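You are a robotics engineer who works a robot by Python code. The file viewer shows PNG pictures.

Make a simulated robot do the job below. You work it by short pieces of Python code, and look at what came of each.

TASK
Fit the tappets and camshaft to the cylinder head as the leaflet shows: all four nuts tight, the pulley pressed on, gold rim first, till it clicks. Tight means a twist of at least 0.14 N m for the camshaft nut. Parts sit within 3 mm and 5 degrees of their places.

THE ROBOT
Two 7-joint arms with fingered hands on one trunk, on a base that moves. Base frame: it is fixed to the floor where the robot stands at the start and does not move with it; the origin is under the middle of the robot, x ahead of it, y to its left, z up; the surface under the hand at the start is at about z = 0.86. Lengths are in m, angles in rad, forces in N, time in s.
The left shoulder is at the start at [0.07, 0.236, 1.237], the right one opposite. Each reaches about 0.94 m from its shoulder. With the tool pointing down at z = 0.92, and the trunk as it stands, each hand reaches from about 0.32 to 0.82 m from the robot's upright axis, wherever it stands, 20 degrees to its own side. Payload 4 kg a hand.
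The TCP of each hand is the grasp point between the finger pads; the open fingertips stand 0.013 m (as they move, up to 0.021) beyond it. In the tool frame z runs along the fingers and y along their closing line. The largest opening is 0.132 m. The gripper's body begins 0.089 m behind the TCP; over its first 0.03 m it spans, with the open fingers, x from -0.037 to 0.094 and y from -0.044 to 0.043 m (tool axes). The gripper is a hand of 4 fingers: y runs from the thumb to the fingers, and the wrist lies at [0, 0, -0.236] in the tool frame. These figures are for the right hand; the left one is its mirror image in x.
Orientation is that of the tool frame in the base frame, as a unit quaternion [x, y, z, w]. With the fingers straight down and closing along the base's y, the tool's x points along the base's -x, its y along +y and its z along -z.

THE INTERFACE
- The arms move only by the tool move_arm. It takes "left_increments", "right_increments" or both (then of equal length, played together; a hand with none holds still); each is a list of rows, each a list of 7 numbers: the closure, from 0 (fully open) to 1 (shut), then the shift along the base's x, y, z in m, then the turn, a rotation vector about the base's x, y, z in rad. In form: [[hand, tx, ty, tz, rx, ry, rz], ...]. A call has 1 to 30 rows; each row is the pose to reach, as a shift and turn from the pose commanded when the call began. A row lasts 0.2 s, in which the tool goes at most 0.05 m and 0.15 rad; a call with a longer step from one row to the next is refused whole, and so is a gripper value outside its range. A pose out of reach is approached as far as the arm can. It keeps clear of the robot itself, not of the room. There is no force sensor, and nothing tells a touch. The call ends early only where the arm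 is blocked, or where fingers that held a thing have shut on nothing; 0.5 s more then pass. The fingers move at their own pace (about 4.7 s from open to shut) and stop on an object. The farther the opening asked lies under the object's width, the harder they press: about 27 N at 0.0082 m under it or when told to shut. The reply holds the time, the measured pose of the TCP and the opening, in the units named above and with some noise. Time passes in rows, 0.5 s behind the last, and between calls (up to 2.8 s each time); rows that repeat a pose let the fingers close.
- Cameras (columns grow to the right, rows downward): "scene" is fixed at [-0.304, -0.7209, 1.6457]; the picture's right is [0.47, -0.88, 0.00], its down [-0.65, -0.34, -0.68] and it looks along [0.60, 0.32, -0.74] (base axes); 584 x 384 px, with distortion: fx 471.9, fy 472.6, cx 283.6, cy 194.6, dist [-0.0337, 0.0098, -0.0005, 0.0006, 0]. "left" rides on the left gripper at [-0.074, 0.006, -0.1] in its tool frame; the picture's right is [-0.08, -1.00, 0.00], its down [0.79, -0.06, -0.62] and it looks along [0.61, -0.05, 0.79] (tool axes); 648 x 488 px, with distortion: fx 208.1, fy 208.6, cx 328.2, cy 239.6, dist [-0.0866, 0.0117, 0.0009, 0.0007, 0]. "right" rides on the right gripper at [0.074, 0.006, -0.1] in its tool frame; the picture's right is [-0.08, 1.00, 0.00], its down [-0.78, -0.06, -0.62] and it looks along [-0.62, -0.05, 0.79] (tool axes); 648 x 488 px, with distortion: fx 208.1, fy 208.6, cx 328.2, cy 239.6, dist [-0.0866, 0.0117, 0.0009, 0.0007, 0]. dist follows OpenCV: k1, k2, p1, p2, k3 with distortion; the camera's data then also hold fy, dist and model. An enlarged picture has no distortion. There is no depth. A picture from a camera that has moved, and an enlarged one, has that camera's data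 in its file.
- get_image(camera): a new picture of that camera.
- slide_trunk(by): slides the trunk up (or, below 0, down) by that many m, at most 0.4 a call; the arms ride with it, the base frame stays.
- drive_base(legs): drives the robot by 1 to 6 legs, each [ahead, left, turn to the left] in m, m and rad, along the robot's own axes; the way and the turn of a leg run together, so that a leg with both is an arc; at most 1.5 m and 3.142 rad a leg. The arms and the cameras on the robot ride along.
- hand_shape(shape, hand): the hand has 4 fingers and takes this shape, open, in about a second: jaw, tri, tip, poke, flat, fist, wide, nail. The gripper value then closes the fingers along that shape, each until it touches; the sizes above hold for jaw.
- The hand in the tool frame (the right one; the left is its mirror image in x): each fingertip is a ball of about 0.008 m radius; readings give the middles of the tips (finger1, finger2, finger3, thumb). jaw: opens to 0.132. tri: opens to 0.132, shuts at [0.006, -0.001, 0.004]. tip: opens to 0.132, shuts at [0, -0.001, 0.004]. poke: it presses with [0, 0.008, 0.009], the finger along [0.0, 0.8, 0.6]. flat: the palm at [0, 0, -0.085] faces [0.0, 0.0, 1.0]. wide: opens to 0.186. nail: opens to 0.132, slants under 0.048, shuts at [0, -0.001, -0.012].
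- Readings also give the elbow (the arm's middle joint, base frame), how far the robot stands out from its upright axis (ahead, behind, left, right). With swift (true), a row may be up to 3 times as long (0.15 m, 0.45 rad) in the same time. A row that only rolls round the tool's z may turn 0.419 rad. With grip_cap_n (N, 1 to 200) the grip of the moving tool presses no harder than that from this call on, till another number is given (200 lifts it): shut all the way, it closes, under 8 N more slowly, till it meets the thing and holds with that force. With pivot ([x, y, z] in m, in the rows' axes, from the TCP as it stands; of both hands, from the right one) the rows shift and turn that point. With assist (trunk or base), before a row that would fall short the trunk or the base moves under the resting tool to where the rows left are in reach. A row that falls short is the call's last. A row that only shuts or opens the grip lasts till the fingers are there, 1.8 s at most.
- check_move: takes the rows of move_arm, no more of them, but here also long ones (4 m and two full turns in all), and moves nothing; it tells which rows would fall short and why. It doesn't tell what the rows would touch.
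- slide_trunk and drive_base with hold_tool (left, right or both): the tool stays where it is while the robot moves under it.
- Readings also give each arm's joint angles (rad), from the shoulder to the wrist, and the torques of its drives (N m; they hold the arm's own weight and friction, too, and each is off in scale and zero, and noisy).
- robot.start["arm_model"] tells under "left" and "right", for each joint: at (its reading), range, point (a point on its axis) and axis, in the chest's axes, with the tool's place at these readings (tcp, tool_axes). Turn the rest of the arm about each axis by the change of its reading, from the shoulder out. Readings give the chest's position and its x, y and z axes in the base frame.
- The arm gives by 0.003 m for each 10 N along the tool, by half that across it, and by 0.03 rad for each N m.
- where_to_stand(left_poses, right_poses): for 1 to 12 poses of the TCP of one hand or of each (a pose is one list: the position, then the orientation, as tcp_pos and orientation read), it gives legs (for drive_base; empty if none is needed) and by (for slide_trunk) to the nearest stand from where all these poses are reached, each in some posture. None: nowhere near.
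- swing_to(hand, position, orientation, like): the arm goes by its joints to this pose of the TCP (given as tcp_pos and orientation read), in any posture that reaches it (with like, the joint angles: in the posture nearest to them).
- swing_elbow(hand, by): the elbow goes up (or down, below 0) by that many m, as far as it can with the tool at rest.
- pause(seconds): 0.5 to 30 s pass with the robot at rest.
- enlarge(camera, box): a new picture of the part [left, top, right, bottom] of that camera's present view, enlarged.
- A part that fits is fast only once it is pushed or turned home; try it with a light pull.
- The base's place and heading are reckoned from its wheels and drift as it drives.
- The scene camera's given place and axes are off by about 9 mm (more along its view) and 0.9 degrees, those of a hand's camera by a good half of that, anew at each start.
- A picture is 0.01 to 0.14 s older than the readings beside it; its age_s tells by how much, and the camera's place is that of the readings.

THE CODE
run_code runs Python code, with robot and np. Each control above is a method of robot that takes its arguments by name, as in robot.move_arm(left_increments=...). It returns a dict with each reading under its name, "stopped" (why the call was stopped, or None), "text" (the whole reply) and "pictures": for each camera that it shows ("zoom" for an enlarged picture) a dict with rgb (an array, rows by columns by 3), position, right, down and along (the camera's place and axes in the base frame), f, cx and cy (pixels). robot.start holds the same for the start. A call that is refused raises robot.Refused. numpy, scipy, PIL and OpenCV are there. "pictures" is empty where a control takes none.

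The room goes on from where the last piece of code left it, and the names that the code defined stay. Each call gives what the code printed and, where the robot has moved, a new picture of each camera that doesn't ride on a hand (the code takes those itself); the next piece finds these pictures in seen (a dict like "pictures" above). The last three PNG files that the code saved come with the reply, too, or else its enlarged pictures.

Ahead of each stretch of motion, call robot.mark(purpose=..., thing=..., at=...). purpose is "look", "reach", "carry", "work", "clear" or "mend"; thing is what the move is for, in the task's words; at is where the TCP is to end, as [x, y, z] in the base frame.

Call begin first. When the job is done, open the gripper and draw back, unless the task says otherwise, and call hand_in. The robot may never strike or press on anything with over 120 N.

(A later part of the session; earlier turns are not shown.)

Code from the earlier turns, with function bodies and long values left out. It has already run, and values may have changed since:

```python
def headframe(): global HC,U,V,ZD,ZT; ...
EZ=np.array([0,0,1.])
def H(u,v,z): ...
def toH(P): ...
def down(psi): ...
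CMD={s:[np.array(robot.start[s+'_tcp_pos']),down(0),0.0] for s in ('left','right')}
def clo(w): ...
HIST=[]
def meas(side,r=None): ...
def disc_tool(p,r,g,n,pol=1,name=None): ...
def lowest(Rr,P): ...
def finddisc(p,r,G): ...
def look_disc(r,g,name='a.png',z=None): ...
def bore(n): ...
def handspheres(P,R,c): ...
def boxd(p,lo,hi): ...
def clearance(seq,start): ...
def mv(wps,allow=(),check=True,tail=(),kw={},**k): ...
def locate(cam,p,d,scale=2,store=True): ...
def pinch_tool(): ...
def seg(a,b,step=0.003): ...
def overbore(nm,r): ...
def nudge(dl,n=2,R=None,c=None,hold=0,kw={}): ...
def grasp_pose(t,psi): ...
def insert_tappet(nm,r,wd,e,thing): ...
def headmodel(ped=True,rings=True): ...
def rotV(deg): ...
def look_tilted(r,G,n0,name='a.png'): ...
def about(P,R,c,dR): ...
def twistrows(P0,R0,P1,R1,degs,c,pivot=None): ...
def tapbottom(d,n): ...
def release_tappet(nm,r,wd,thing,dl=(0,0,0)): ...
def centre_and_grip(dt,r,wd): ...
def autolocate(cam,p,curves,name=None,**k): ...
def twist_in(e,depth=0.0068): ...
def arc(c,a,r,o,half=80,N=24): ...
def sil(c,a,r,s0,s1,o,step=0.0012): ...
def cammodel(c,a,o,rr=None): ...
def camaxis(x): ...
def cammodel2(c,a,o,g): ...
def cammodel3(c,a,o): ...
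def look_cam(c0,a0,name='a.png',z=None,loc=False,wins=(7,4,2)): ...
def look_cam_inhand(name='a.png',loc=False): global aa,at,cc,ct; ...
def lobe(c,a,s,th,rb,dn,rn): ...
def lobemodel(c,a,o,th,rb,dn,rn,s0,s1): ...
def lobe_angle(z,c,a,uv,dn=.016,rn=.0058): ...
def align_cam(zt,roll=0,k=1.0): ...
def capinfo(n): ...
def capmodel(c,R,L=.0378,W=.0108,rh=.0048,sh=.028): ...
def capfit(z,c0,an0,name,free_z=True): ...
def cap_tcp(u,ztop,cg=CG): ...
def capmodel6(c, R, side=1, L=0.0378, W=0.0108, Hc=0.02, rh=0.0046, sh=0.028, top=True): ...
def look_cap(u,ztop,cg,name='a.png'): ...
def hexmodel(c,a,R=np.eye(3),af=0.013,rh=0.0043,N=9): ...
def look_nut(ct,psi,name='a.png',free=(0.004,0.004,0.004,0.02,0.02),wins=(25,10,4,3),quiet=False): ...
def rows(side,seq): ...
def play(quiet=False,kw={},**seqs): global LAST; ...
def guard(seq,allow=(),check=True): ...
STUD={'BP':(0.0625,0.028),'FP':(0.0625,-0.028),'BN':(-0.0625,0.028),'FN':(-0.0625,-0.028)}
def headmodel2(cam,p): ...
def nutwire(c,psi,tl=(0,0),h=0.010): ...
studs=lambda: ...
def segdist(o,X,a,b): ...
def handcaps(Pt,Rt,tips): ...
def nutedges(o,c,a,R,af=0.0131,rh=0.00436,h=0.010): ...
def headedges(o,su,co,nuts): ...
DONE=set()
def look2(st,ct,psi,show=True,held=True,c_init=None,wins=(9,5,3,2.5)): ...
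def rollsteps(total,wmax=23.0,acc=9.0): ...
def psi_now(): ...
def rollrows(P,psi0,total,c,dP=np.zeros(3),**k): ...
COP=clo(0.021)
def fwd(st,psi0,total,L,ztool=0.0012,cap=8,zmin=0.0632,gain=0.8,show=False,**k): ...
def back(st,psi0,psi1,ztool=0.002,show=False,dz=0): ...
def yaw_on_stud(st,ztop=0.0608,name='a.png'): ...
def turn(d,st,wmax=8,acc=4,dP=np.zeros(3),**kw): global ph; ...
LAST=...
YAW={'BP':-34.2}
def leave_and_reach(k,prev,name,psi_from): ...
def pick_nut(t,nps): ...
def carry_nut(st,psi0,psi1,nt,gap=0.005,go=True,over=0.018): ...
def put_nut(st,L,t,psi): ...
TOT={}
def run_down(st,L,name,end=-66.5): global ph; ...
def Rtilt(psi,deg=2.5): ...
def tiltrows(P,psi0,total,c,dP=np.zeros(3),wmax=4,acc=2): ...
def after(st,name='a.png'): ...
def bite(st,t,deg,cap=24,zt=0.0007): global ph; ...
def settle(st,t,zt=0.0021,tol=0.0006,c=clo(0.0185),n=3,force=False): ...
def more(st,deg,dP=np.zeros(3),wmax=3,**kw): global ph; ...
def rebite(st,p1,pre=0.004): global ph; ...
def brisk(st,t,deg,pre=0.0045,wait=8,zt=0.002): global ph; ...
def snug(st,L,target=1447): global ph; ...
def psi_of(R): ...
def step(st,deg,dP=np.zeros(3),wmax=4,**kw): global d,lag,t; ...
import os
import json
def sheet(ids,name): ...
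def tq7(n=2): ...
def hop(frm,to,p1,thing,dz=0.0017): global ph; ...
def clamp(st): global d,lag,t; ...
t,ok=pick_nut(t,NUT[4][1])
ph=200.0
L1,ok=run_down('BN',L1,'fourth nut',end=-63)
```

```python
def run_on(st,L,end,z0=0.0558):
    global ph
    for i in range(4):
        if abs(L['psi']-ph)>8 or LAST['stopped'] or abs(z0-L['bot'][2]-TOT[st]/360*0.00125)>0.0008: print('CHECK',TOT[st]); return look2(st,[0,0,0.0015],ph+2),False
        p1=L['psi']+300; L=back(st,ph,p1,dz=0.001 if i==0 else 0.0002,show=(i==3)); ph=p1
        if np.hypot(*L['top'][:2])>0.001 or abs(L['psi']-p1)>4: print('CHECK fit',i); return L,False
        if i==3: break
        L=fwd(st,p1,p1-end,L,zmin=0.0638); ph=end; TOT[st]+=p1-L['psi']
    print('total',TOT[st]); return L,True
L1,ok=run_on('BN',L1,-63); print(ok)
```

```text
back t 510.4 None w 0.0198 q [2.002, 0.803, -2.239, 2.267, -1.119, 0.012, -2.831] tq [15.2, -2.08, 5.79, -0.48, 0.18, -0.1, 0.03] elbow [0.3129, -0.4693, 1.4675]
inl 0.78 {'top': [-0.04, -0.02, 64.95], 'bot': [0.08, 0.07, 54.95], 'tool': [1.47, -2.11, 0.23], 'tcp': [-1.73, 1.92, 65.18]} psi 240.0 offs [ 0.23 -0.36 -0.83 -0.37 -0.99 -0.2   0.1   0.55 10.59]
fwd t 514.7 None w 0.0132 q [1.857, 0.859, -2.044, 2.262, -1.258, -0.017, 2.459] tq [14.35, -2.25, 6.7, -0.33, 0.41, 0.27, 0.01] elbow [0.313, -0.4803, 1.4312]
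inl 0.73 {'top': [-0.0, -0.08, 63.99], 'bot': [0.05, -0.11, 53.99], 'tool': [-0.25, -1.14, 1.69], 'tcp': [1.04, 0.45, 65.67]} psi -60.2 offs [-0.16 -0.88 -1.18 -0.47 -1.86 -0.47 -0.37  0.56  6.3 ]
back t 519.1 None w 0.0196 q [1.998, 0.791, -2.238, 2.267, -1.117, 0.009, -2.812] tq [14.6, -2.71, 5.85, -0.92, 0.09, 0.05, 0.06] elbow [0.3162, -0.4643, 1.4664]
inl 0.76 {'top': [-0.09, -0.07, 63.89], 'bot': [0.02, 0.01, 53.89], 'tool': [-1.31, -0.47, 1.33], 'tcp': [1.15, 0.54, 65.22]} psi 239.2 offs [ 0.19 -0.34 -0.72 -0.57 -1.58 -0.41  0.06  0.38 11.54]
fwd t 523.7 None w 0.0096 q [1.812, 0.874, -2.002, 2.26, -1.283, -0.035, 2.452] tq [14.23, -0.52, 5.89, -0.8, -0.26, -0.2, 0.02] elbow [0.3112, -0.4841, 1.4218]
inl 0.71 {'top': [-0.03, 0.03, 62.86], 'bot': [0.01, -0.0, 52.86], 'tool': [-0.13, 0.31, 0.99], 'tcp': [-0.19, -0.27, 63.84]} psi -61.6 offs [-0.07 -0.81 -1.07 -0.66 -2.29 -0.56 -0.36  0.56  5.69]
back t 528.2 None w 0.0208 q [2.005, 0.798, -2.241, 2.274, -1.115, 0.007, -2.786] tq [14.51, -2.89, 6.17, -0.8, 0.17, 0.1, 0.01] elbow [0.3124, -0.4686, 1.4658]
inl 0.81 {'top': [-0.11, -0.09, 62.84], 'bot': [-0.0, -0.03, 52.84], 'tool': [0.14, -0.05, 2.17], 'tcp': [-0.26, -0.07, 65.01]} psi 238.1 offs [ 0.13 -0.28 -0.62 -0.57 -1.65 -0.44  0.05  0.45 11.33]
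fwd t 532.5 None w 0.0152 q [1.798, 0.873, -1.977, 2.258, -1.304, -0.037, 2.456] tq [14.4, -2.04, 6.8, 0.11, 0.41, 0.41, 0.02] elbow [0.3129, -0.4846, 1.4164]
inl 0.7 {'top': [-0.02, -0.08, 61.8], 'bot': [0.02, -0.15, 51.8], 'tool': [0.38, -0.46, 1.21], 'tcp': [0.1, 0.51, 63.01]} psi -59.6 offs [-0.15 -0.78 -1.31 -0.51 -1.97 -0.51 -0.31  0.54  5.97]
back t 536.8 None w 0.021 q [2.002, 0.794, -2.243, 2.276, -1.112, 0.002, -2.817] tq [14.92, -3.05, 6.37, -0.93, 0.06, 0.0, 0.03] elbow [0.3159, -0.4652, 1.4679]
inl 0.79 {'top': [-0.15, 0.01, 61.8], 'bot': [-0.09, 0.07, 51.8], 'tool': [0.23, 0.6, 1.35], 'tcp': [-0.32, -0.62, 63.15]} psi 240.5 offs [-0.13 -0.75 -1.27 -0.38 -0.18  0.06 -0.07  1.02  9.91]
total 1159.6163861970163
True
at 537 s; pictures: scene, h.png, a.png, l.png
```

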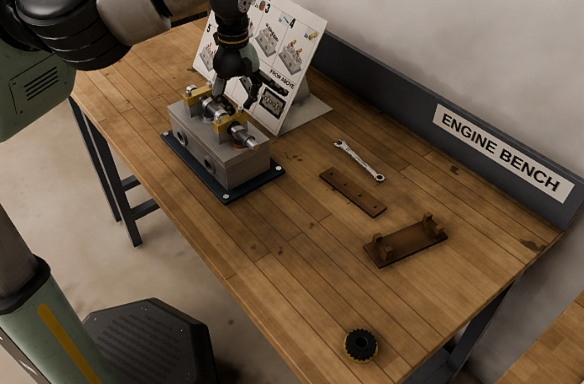

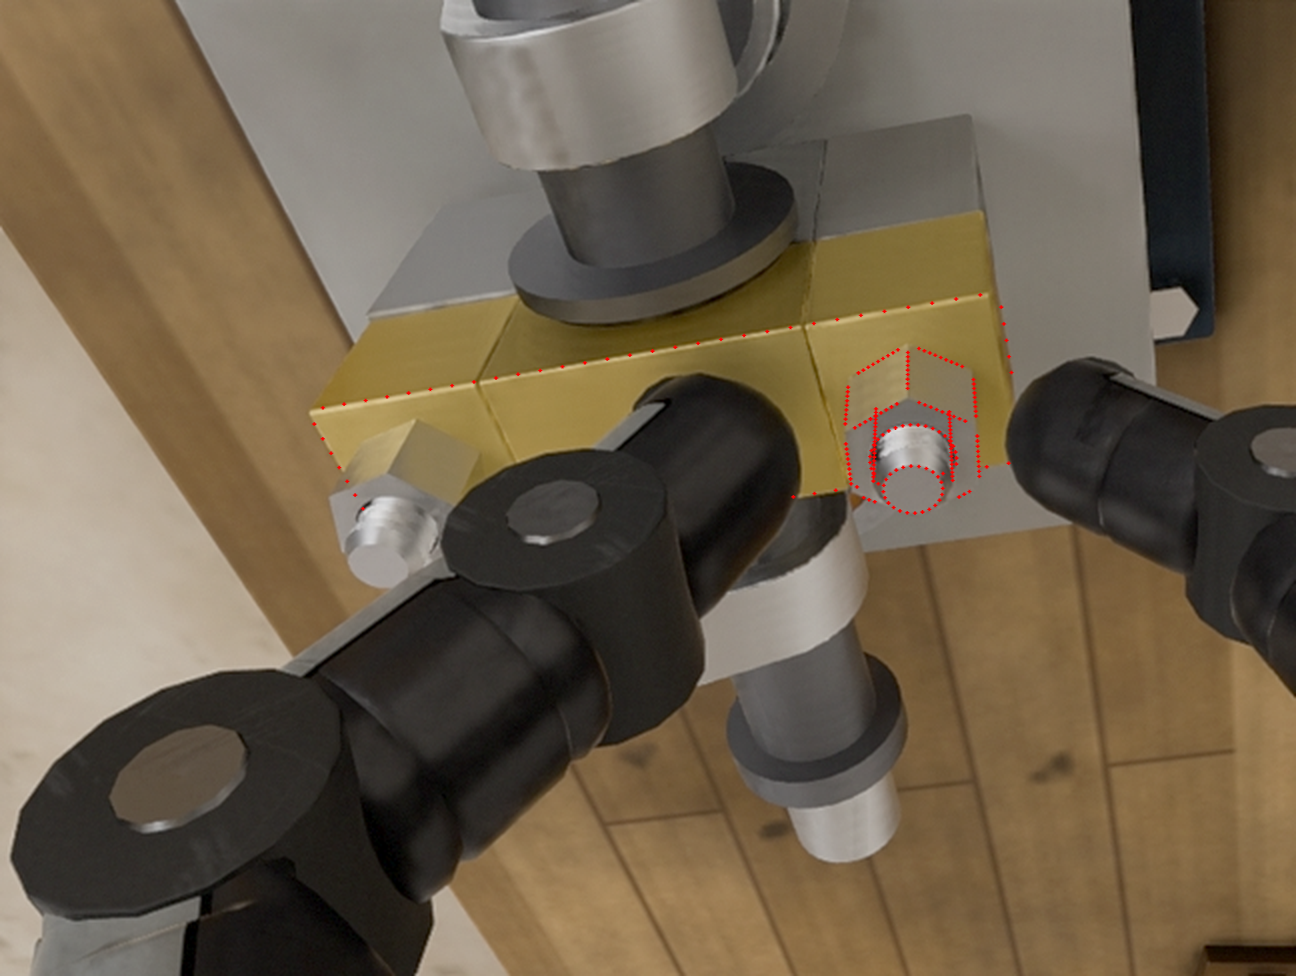

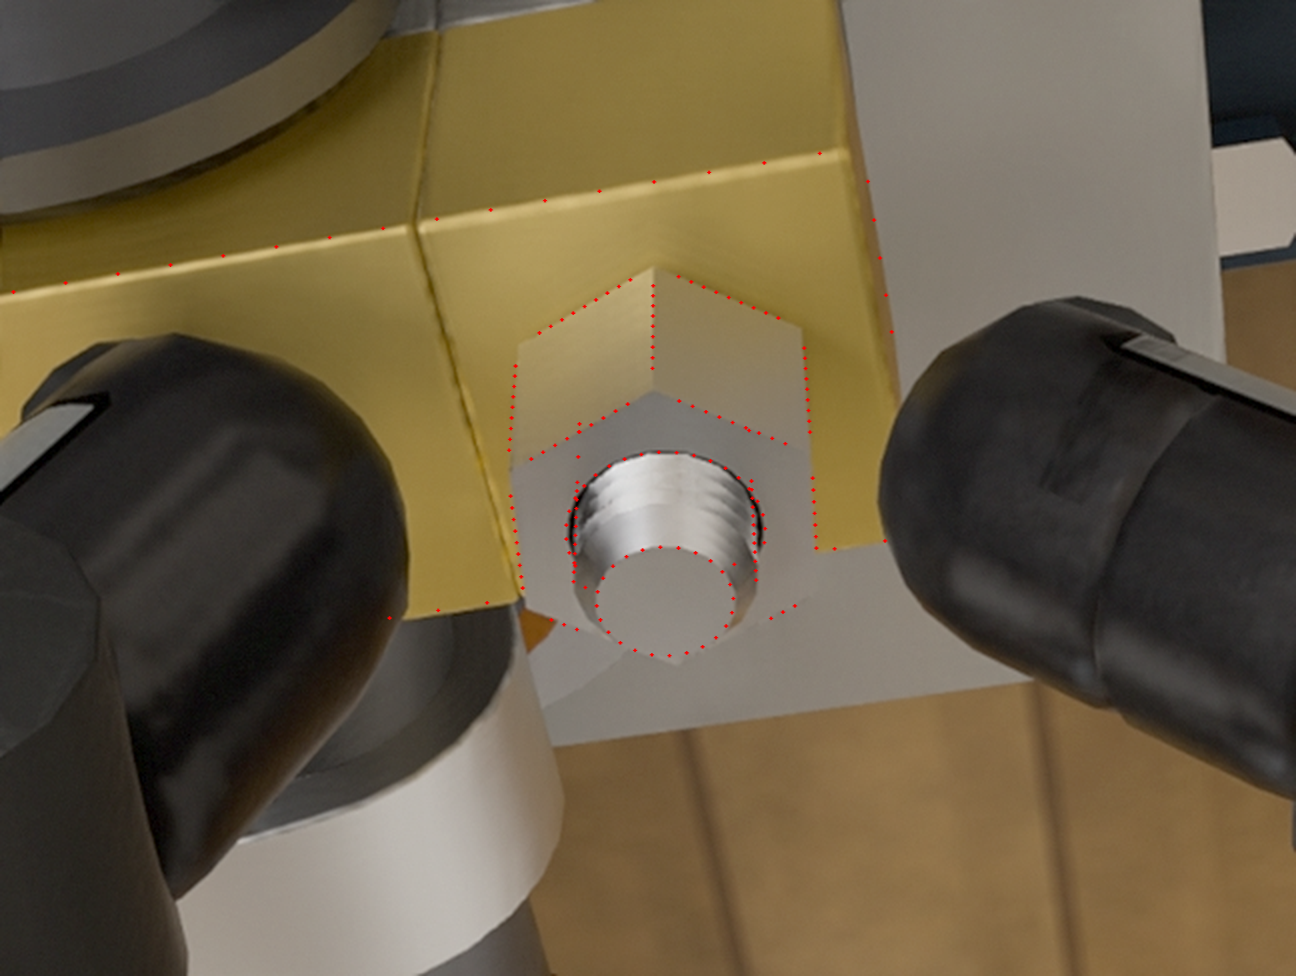

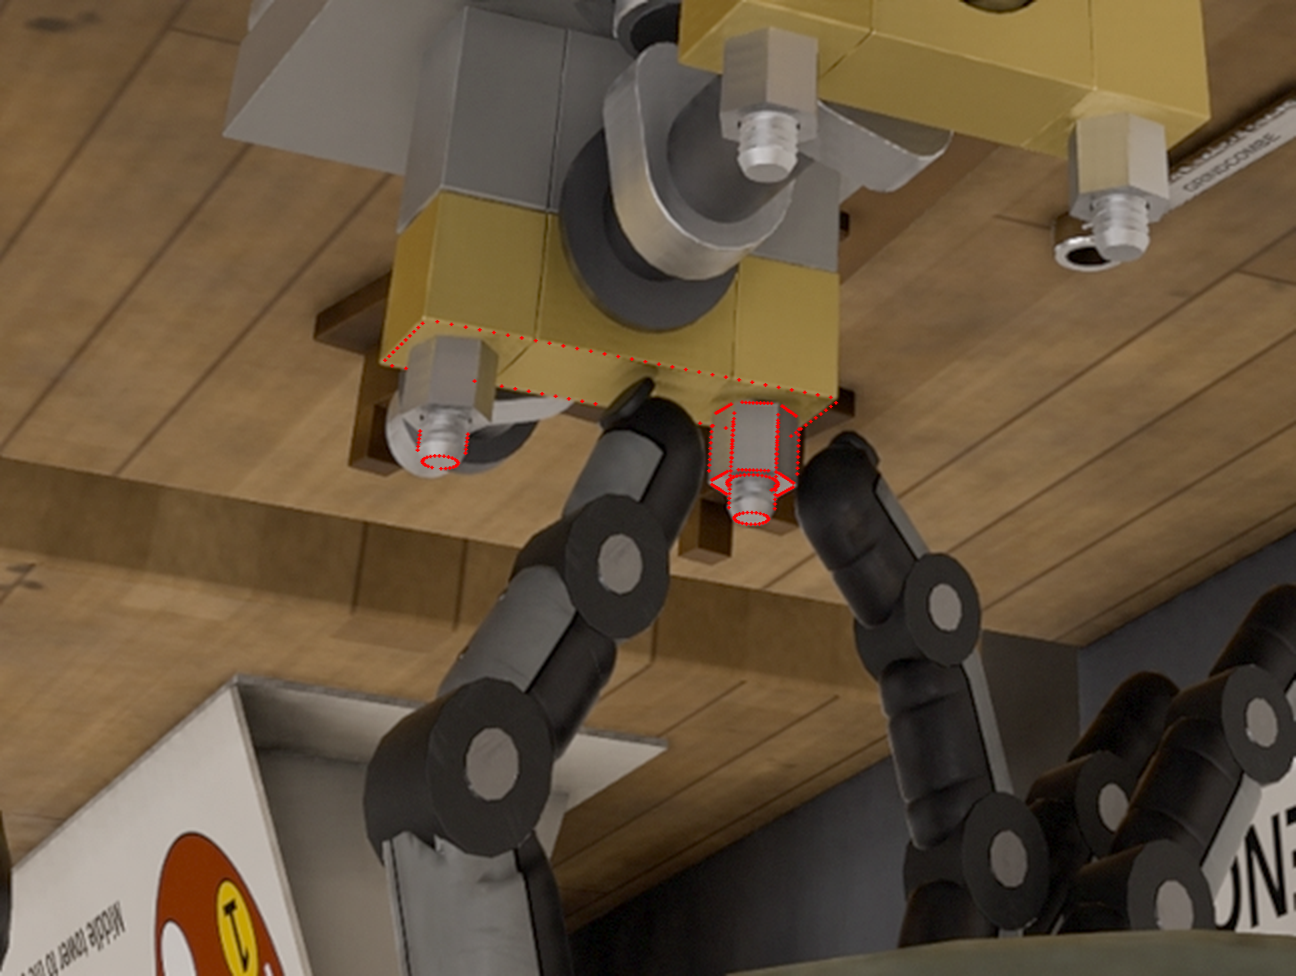

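```python
def snug2(st,L,target=1456,zc=0.0652):
    global ph
    p1=ph; d=target-TOT[st]+5; P0,R0_,c0=CMD['right']
    P1=P0-0.7*(L['tcp'][0]*U+L['tcp'][1]*V)+0.7*(0.0636-L['tcp'][2])*EZ
    r=play(right=[(P1,down(p1),clo(0.016)),(P1,down(p1),1.0)]+rollrows(P1,p1,-d,1.0,acc=7,dP=-0.0008*EZ),kw=dict(grip_cap_n=8),quiet=True); ph=p1-d
    lag,t=yaw_on_stud(st,name='h.png'); TOT[st]+=d-lag; YAW[st]=ph+lag; print('total',TOT[st],toH(CMD['right'][0]))
    p1=min(YAW[st]+60-3,0); P0=CMD['right'][0]; dz=float(np.clip(zc-toH(P0)[2],-0.002,0.0)); a=rollsteps(p1-ph,14,6)
    s=[(P0,down(ph),COP)]+[(P0+dz*EZ*(x/a[-1])**2,Rtilt(ph+x,4*x/a[-1]),COP) for x in a]
    r=play(right=s,quiet=True); ph=p1; return after(st)
lag,t,d=snug2('BN',L1)
```

```text
hand -60.9 nut -54.8 lag 6.2 (0.76, 0.32, 75) tool [-1.1 -1.2  3.8] tq7 0.07 tq [14.79, -1.13, 6.82, 0.1, 0.38, 0.28] tips [-0.0003, 0.0113, 0.0046] [-0.0009, -0.0148, 0.0029]
total 1454.8184383477244 [-0.0618  0.0276  0.0659]
hand 0.0 nut 4.8 lag 4.8 (0.83, 0.28, 105) tool [-1.5 -1.5  3. ] tq7 0.05 tq [14.8, -1.32, 6.66, 0.06, 0.21, 0.0] tips [-0.0005, 0.0182, 0.0057] [0.0002, -0.0208, 0.0035]
   t 544.1 nut moved 0.5 total 1455.3
at 544 s; pictures: scene, h.png, a.png
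```

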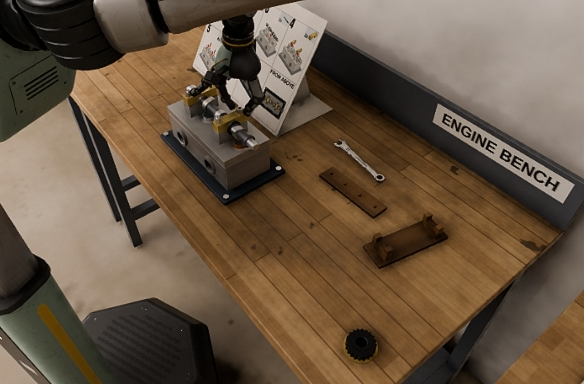

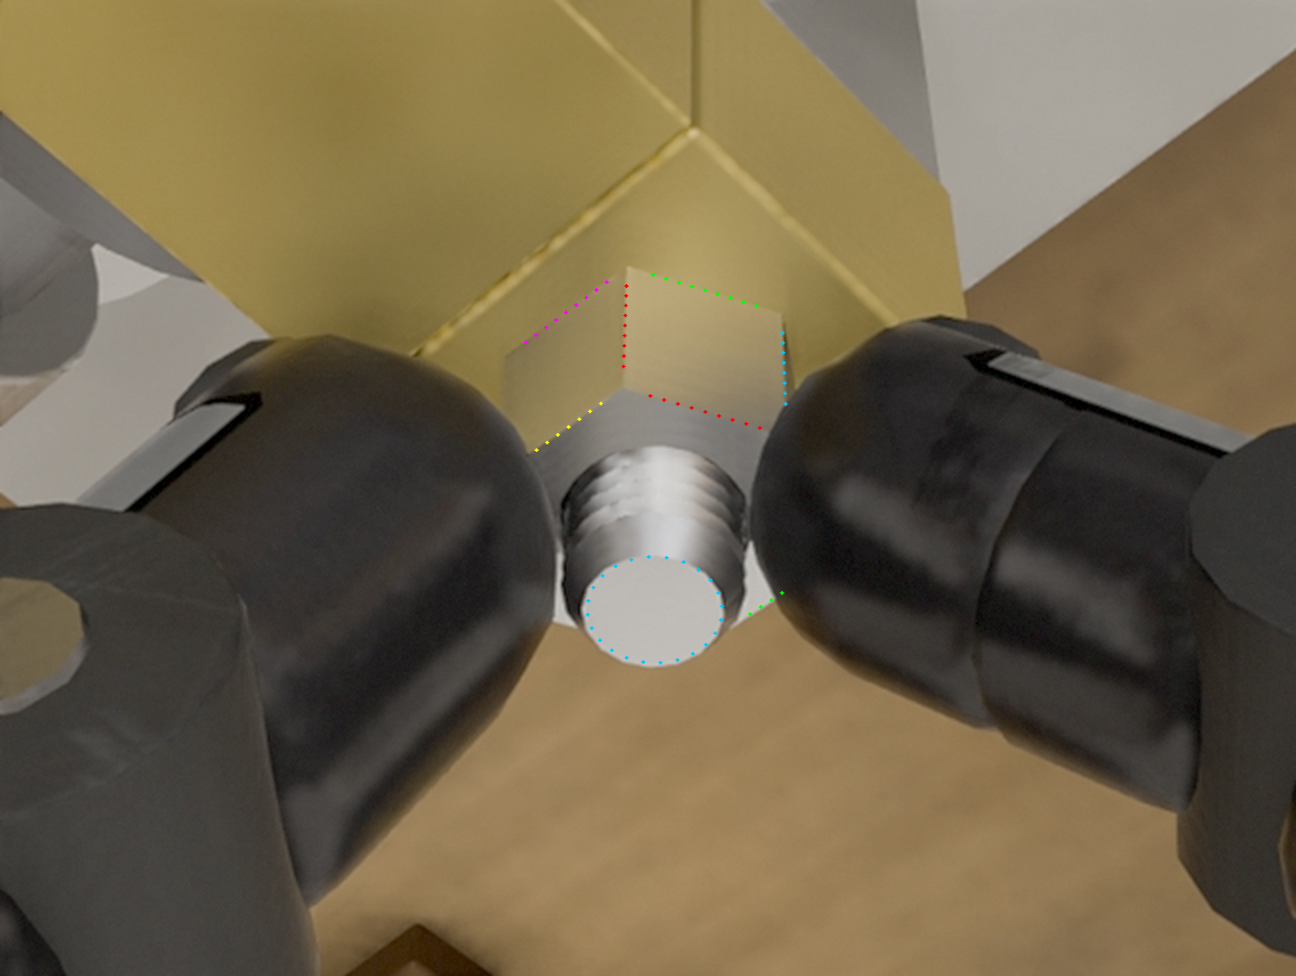

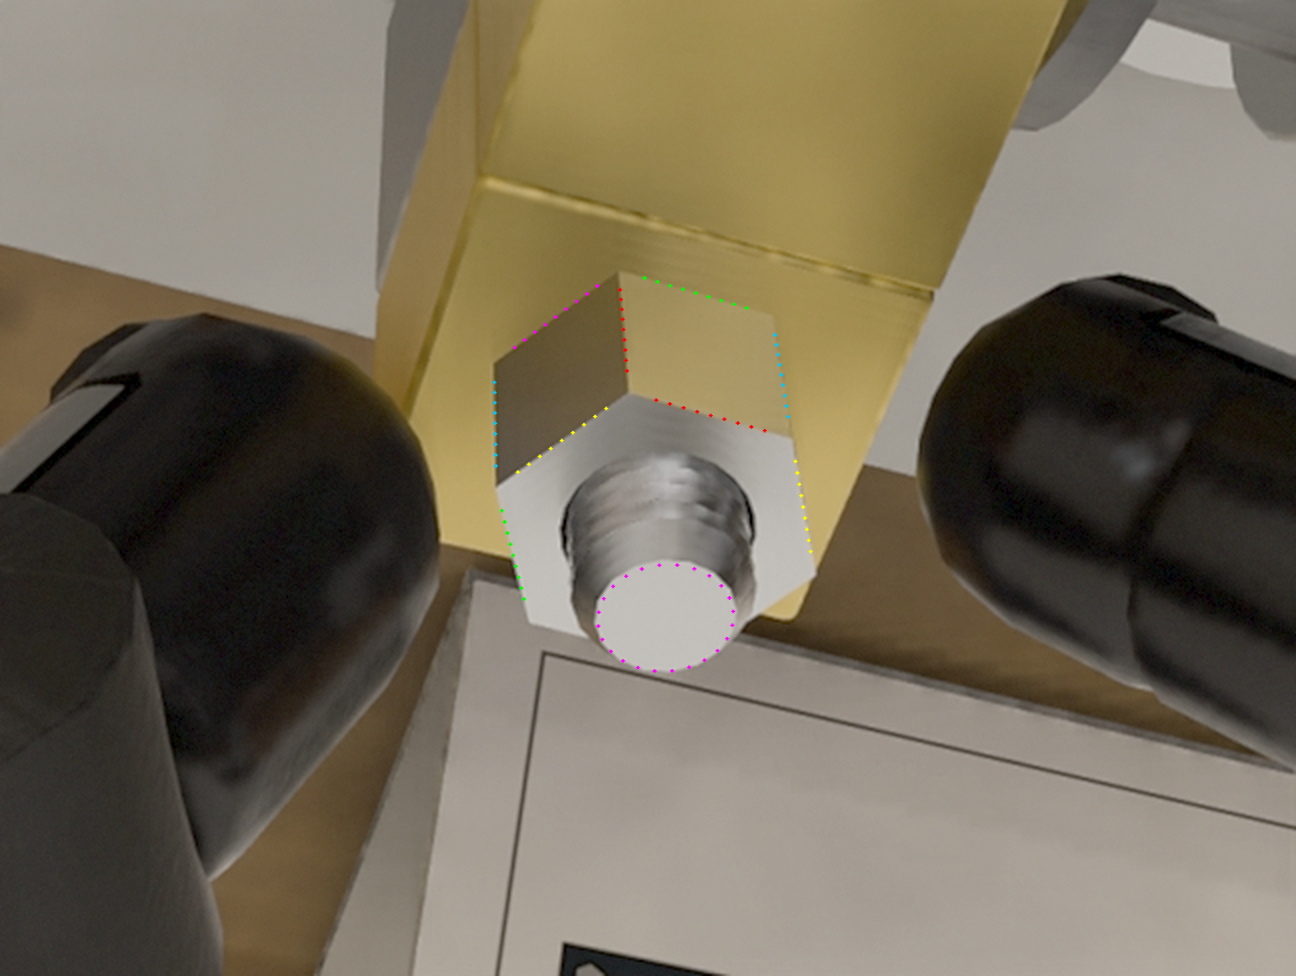

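```python
robot.mark(purpose='work',thing='fourth nut: tighten it',at=H(*STUD['BN'],0.062).tolist())
def pinch(st,zt=0.0023):
    global lag,t,d
    P0,R0_,c0=CMD['right']; P1=P0+down(ph)@((t-[-0.0001,-0.0005,zt])*[0.75,0.7,0.7]); assert np.linalg.norm(P1-P0)<0.003
    play(right=[(P1,R0_,clo(0.018)),(P1,R0_,clo(0.016)),(P1,R0_,1.0),(P1,R0_,1.0)],kw=dict(grip_cap_n=12),quiet=True); lag,t,d=after(st)
pinch('BN')
```

```text
hand 0.0 nut 4.8 lag 4.8 (0.6, 0.5, 73) tool [-0.9 -1.   3.3] tq7 0.04 tq [14.62, -1.12, 6.55, -0.13, 0.2, 0.06] tips [0.0004, 0.0113, 0.0039] [0.0007, -0.0133, 0.003]
   t 545.8 nut moved -0.0 total 1455.3
at 546 s; pictures: scene, a.png
```

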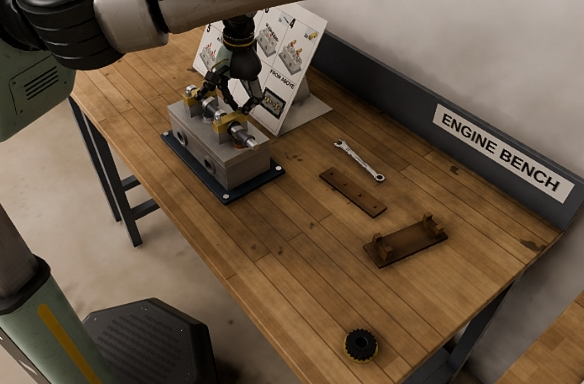

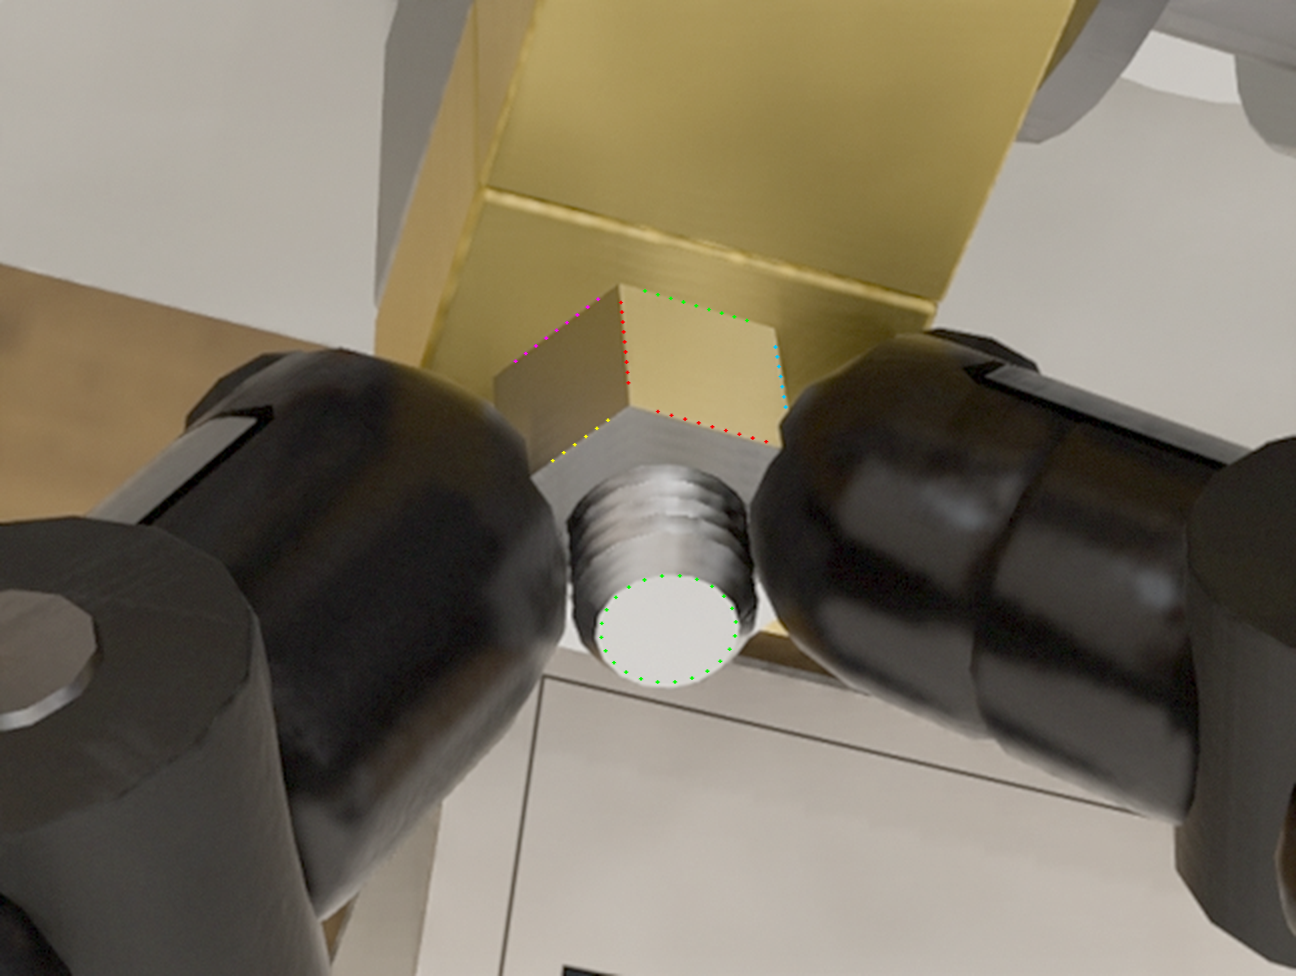

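```python
P1,R0_,c0=CMD['right']; dP=-0.003*EZ
s=[(P1+dP*a,R0_,1.0) for a in(0.4,0.8,1)]+[(P1+dP,R0_,1.0)]*3+tiltrows(P1+dP,ph,-16,1.0,wmax=3); ph-=16
play(right=s,kw=dict(grip_cap_n=200),quiet=True); lag,t,d=after('BN'); tq7(1)
```

```text
hand -16.0 nut -7.0 lag 9.0 (0.8, 0.28, 69) tool [-0.1 -0.5  1. ] tq7 0.16 tq [12.05, -1.88, 5.13, -0.89, 0.1, -0.22] tips [0.0004, 0.0113, 0.0039] [0.0004, -0.0132, 0.002]
   t 548.5 nut moved 11.8 total 1467.0
   tq7 [0.16, 0.15] net 0.122
at 549 s; pictures: scene, a.png
```

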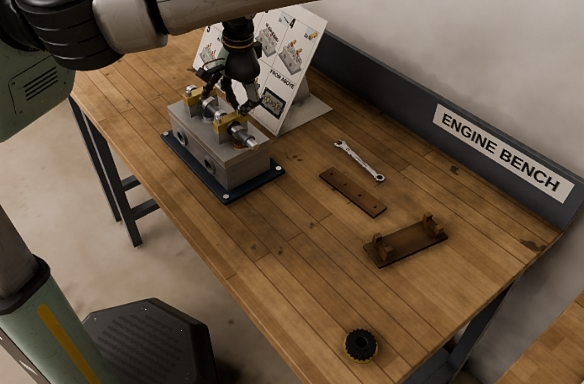

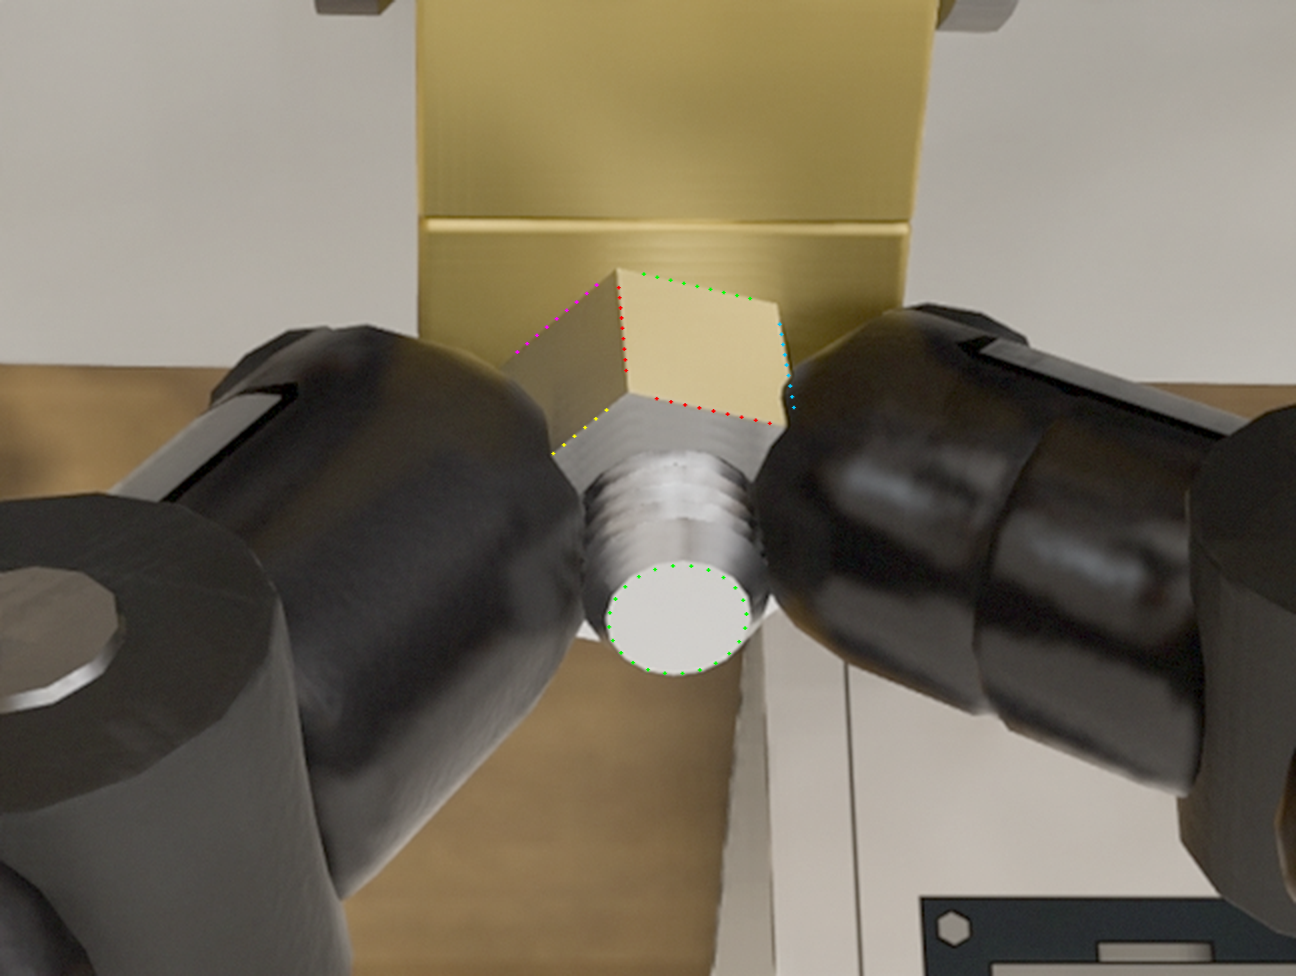

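```python
step('BN',19,dP=0.001*EZ,wmax=3); tq7(1); os.replace('a.png','h.png')
if lag<15.5 and abs(t[0])<0.0008: step('BN',8,wmax=3); tq7(1)
```

```text
hand -35.0 nut -20.7 lag 14.3 (0.79, 0.26, 70) tool [-0.1 -0.6  1.1] tq7 0.29 tq [12.61, -0.72, 5.33, -1.11, 0.03, -0.19] tips [0.0004, 0.0113, 0.0039] [0.0004, -0.0132, 0.002]
   t 550.7 nut moved 13.7 total 1480.8
   tq7 [0.29, 0.26] net 0.242
hand -43.0 nut -25.9 lag 17.1 (0.72, 0.47, 69) tool [ 0.1 -0.5  1.5] tq7 0.25 tq [13.23, -0.88, 5.91, -0.86, 0.02, -0.14] tips [0.0004, 0.0113, 0.0039] [0.0004, -0.0132, 0.002]
   t 552.6 nut moved 5.2 total 1485.9
   tq7 [0.25, 0.29] net 0.237
at 553 s; pictures: scene, h.png, a.png
```

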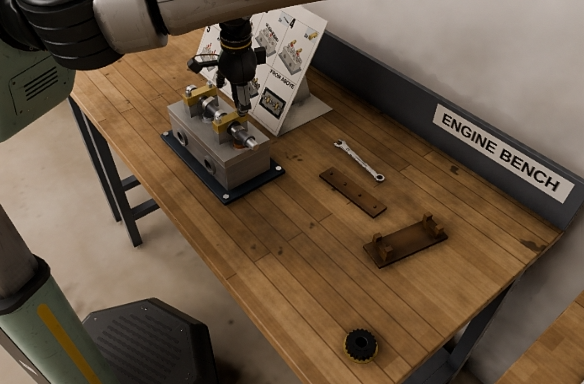

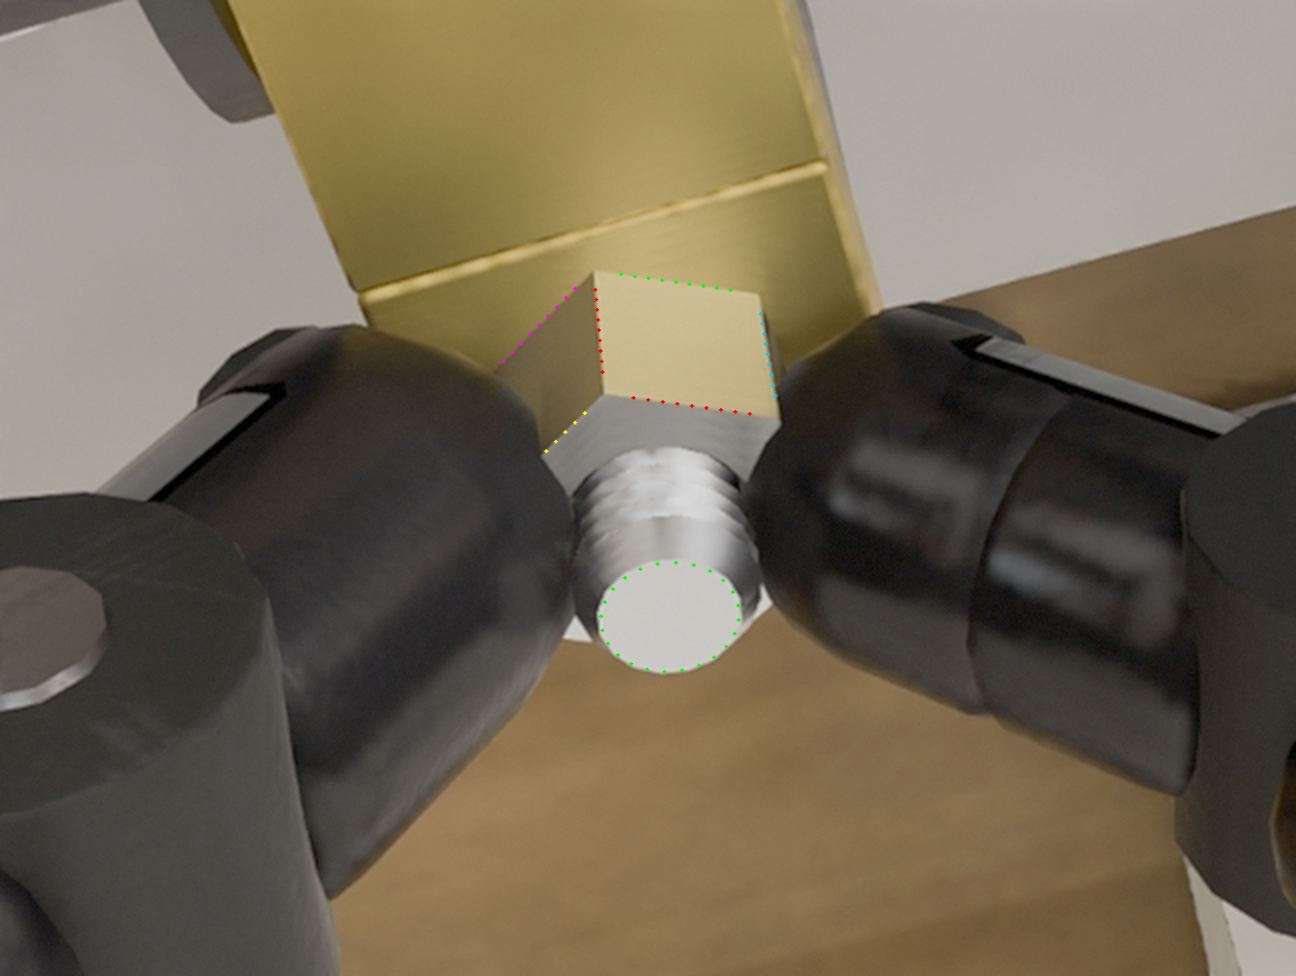

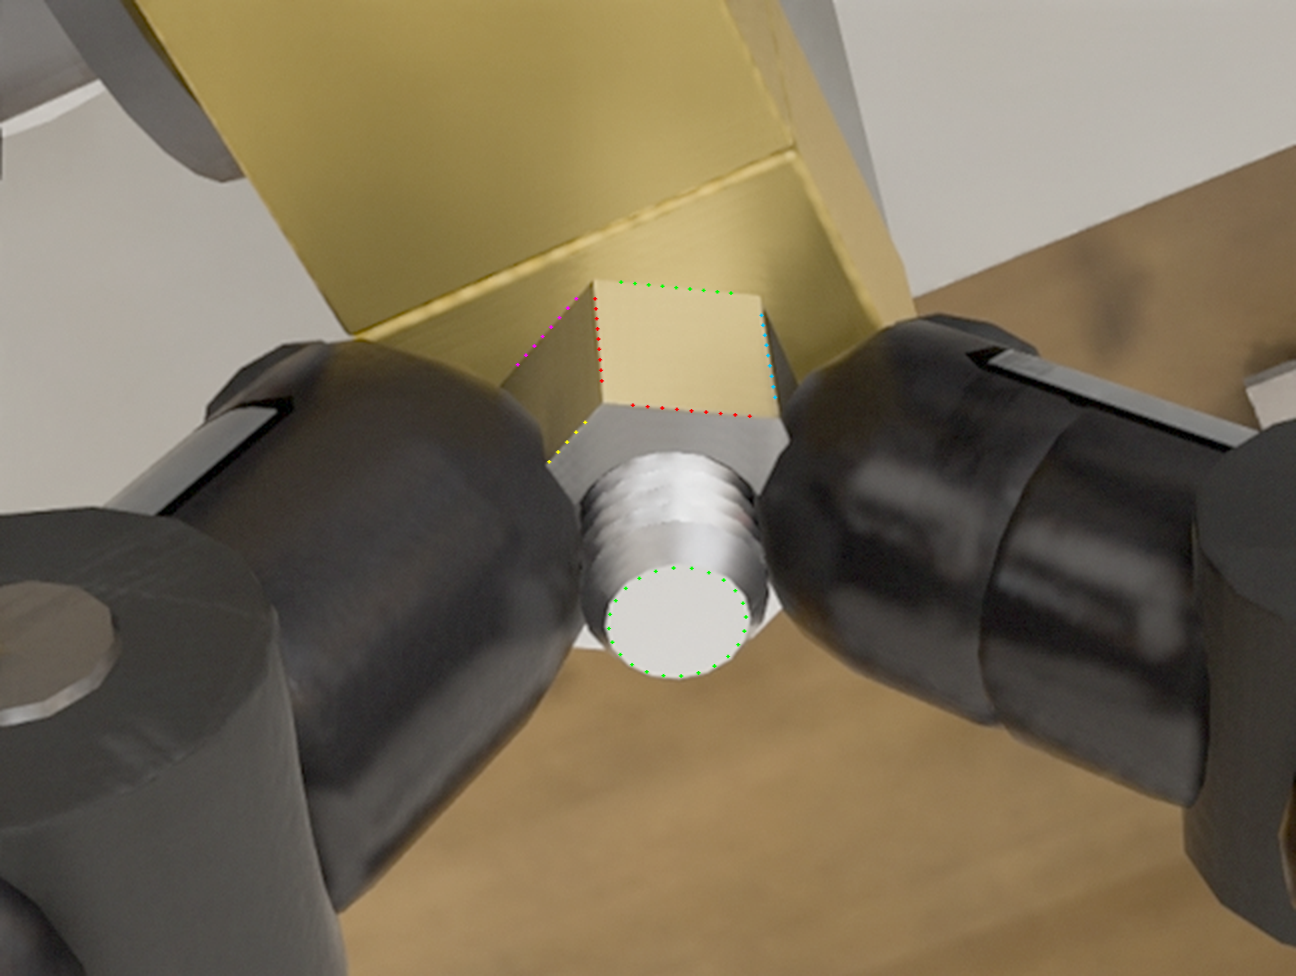

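```python
DONE.add('BN')
for c,r in HIST:
    if 202<r['clock']<212 or 285<r['clock']<293 or 379<r['clock']<387 or 500<r['clock']<507: print(r['clock'],round(psi_of(c['right'][1]),1),'cmd z %.1f'%(1000*toH(c['right'][0])[2]),'z %.1f'%(1000*toH(np.array(r['right_tcp_pos']))[2]),'tq1',r['right_joint torques'][0])
fs=os.listdir('pics'); allz=sorted([f for f in fs if f.endswith('zoom.json')],key=lambda f:int(f.split('_')[0])); out=[]
for f in allz:
    n=int(f.split('_')[0])
    if 555<n<615 or 780<n<803 or 1000<n<1025:
        j=json.load(open('pics/'+f))
        if j['f']>1400 and abs(j['along'][2]+0.79)<0.03: out.append((n,np.round(toH(np.array(j['position'])),3).tolist()))
print(out)
```

```text
202.5 -110.0 cmd z 86.8 z 84.2 tq1 17.78
203.2 -110.0 cmd z 83.8 z 80.9 tq1 18.1
204.6 -110.0 cmd z 77.3 z 75.3 tq1 17.92
206.1 -110.0 cmd z 72.3 z 69.5 tq1 18.62
207.2 -110.0 cmd z 67.8 z 67.6 tq1 16.79
210.8 -70.0 cmd z 67.2 z 66.0 tq1 16.69
285.8 -146.5 cmd z 86.2 z 84.5 tq1 14.26
287.9 -146.5 cmd z 76.6 z 74.7 tq1 13.84
289.2 -146.5 cmd z 67.2 z 66.5 tq1 12.69
292.4 -66.5 cmd z 67.0 z 65.5 tq1 13.21
379.7 -158.5 cmd z 86.6 z 83.1 tq1 16.58
380.4 -158.5 cmd z 84.4 z 80.9 tq1 16.78
381.6 -158.5 cmd z 77.7 z 75.5 tq1 16.76
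382.9 -158.5 cmd z 67.9 z 65.5 tq1 14.77
386.0 -61.0 cmd z 67.7 z 65.5 tq1 15.35
500.3 -160.0 cmd z 86.0 z 84.0 tq1 14.55
501.7 -160.0 cmd z 77.4 z 74.8 tq1 14.69
502.9 -160.0 cmd z 67.4 z 66.4 tq1 13.42
506.0 -63.0 cmd z 67.2 z 65.9 tq1 14.72
[(563, [0.134, 0.027, 0.176]), (573, [0.136, 0.028, 0.171]), (583, [0.133, 0.029, 0.168]), (593, [0.118, -0.019, 0.167]), (603, [0.13, 0.05, 0.168]), (613, [0.115, -0.023, 0.165]), (782, [-0.004, 0.019, 0.175]), (791, [-0.005, 0.018, 0.168]), (801, [-0.009, -0.079, 0.166]), (1003, [0.108, 0.029, 0.177]), (1012, [0.108, 0.028, 0.168]), (1022, [0.111, -0.083, 0.167])]
at 553 s; pictures: none, as the robot has not moved
```

```python
sheet([583,791,1012,593,801,1022],'a.png')
```

```text
at 553 s; pictures: a.png
```

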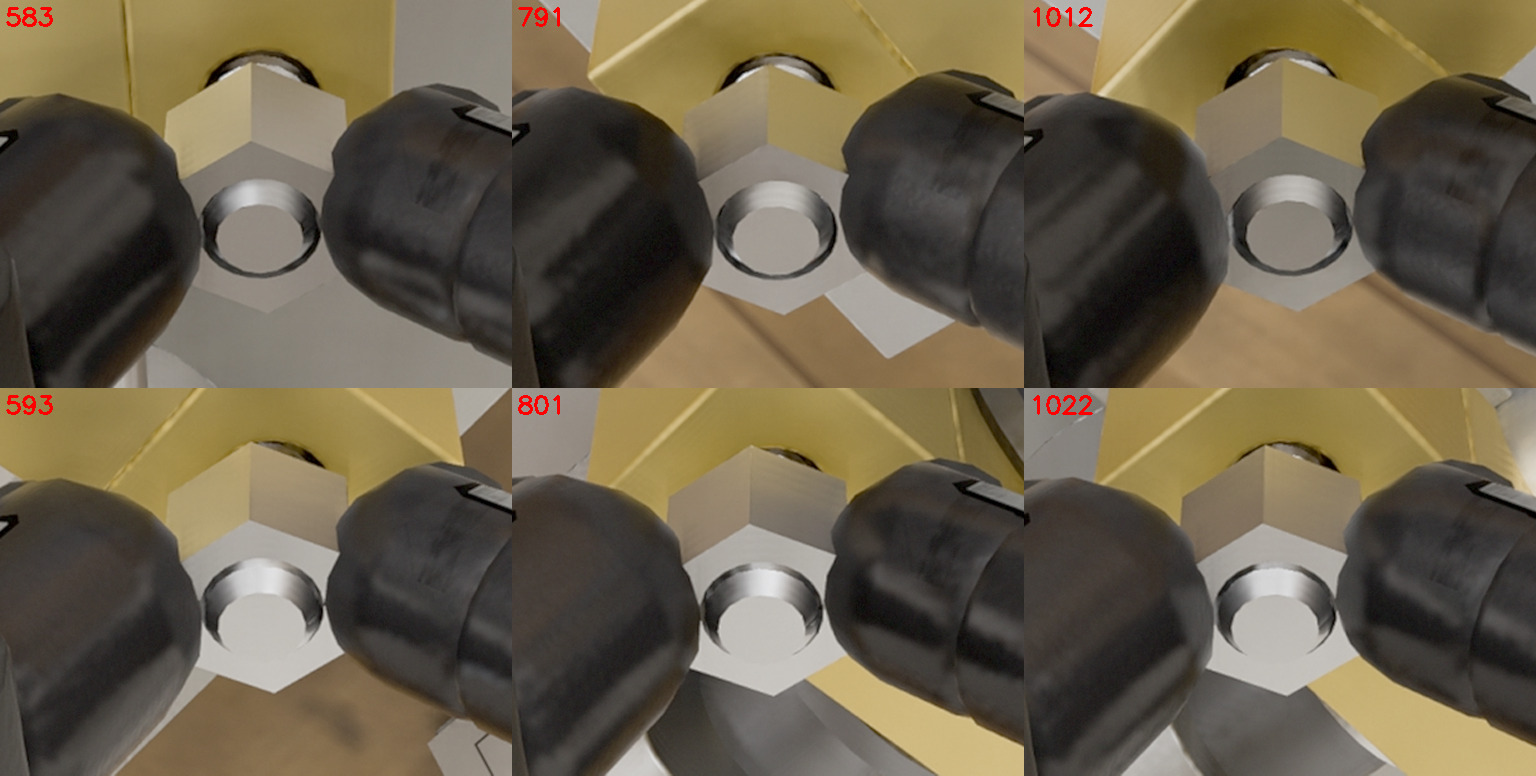

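```python
YAW['FN']=-9.2
lag,t,d=hop('BN','FN',-11.0,'second nut',dz=0.0019); print(toH(meas('right')[0]),toH(CMD['right'][0]))
```

```text
rows 10 clear {'table': 0.149, 'head': 0.048, 'ped': 0.019, 'stud': 0.005, 'leaflet': 0.115}
hand -11.0 nut -8.9 lag 2.1 (0.84, 0.25, 103) tool [-0.2 -0.6  1.5] tq7 -0.01 tq [13.11, -1.54, 5.64, 0.16, 0.35, 0.07] tips [0.0001, 0.0185, 0.0045] [-0.0006, -0.0203, 0.0049]
   t 556.4 nut moved -0.3 total 1481.8
[-0.0624 -0.0279  0.0618] [-0.062  -0.0272  0.0646]
at 556 s; pictures: scene, a.png
```

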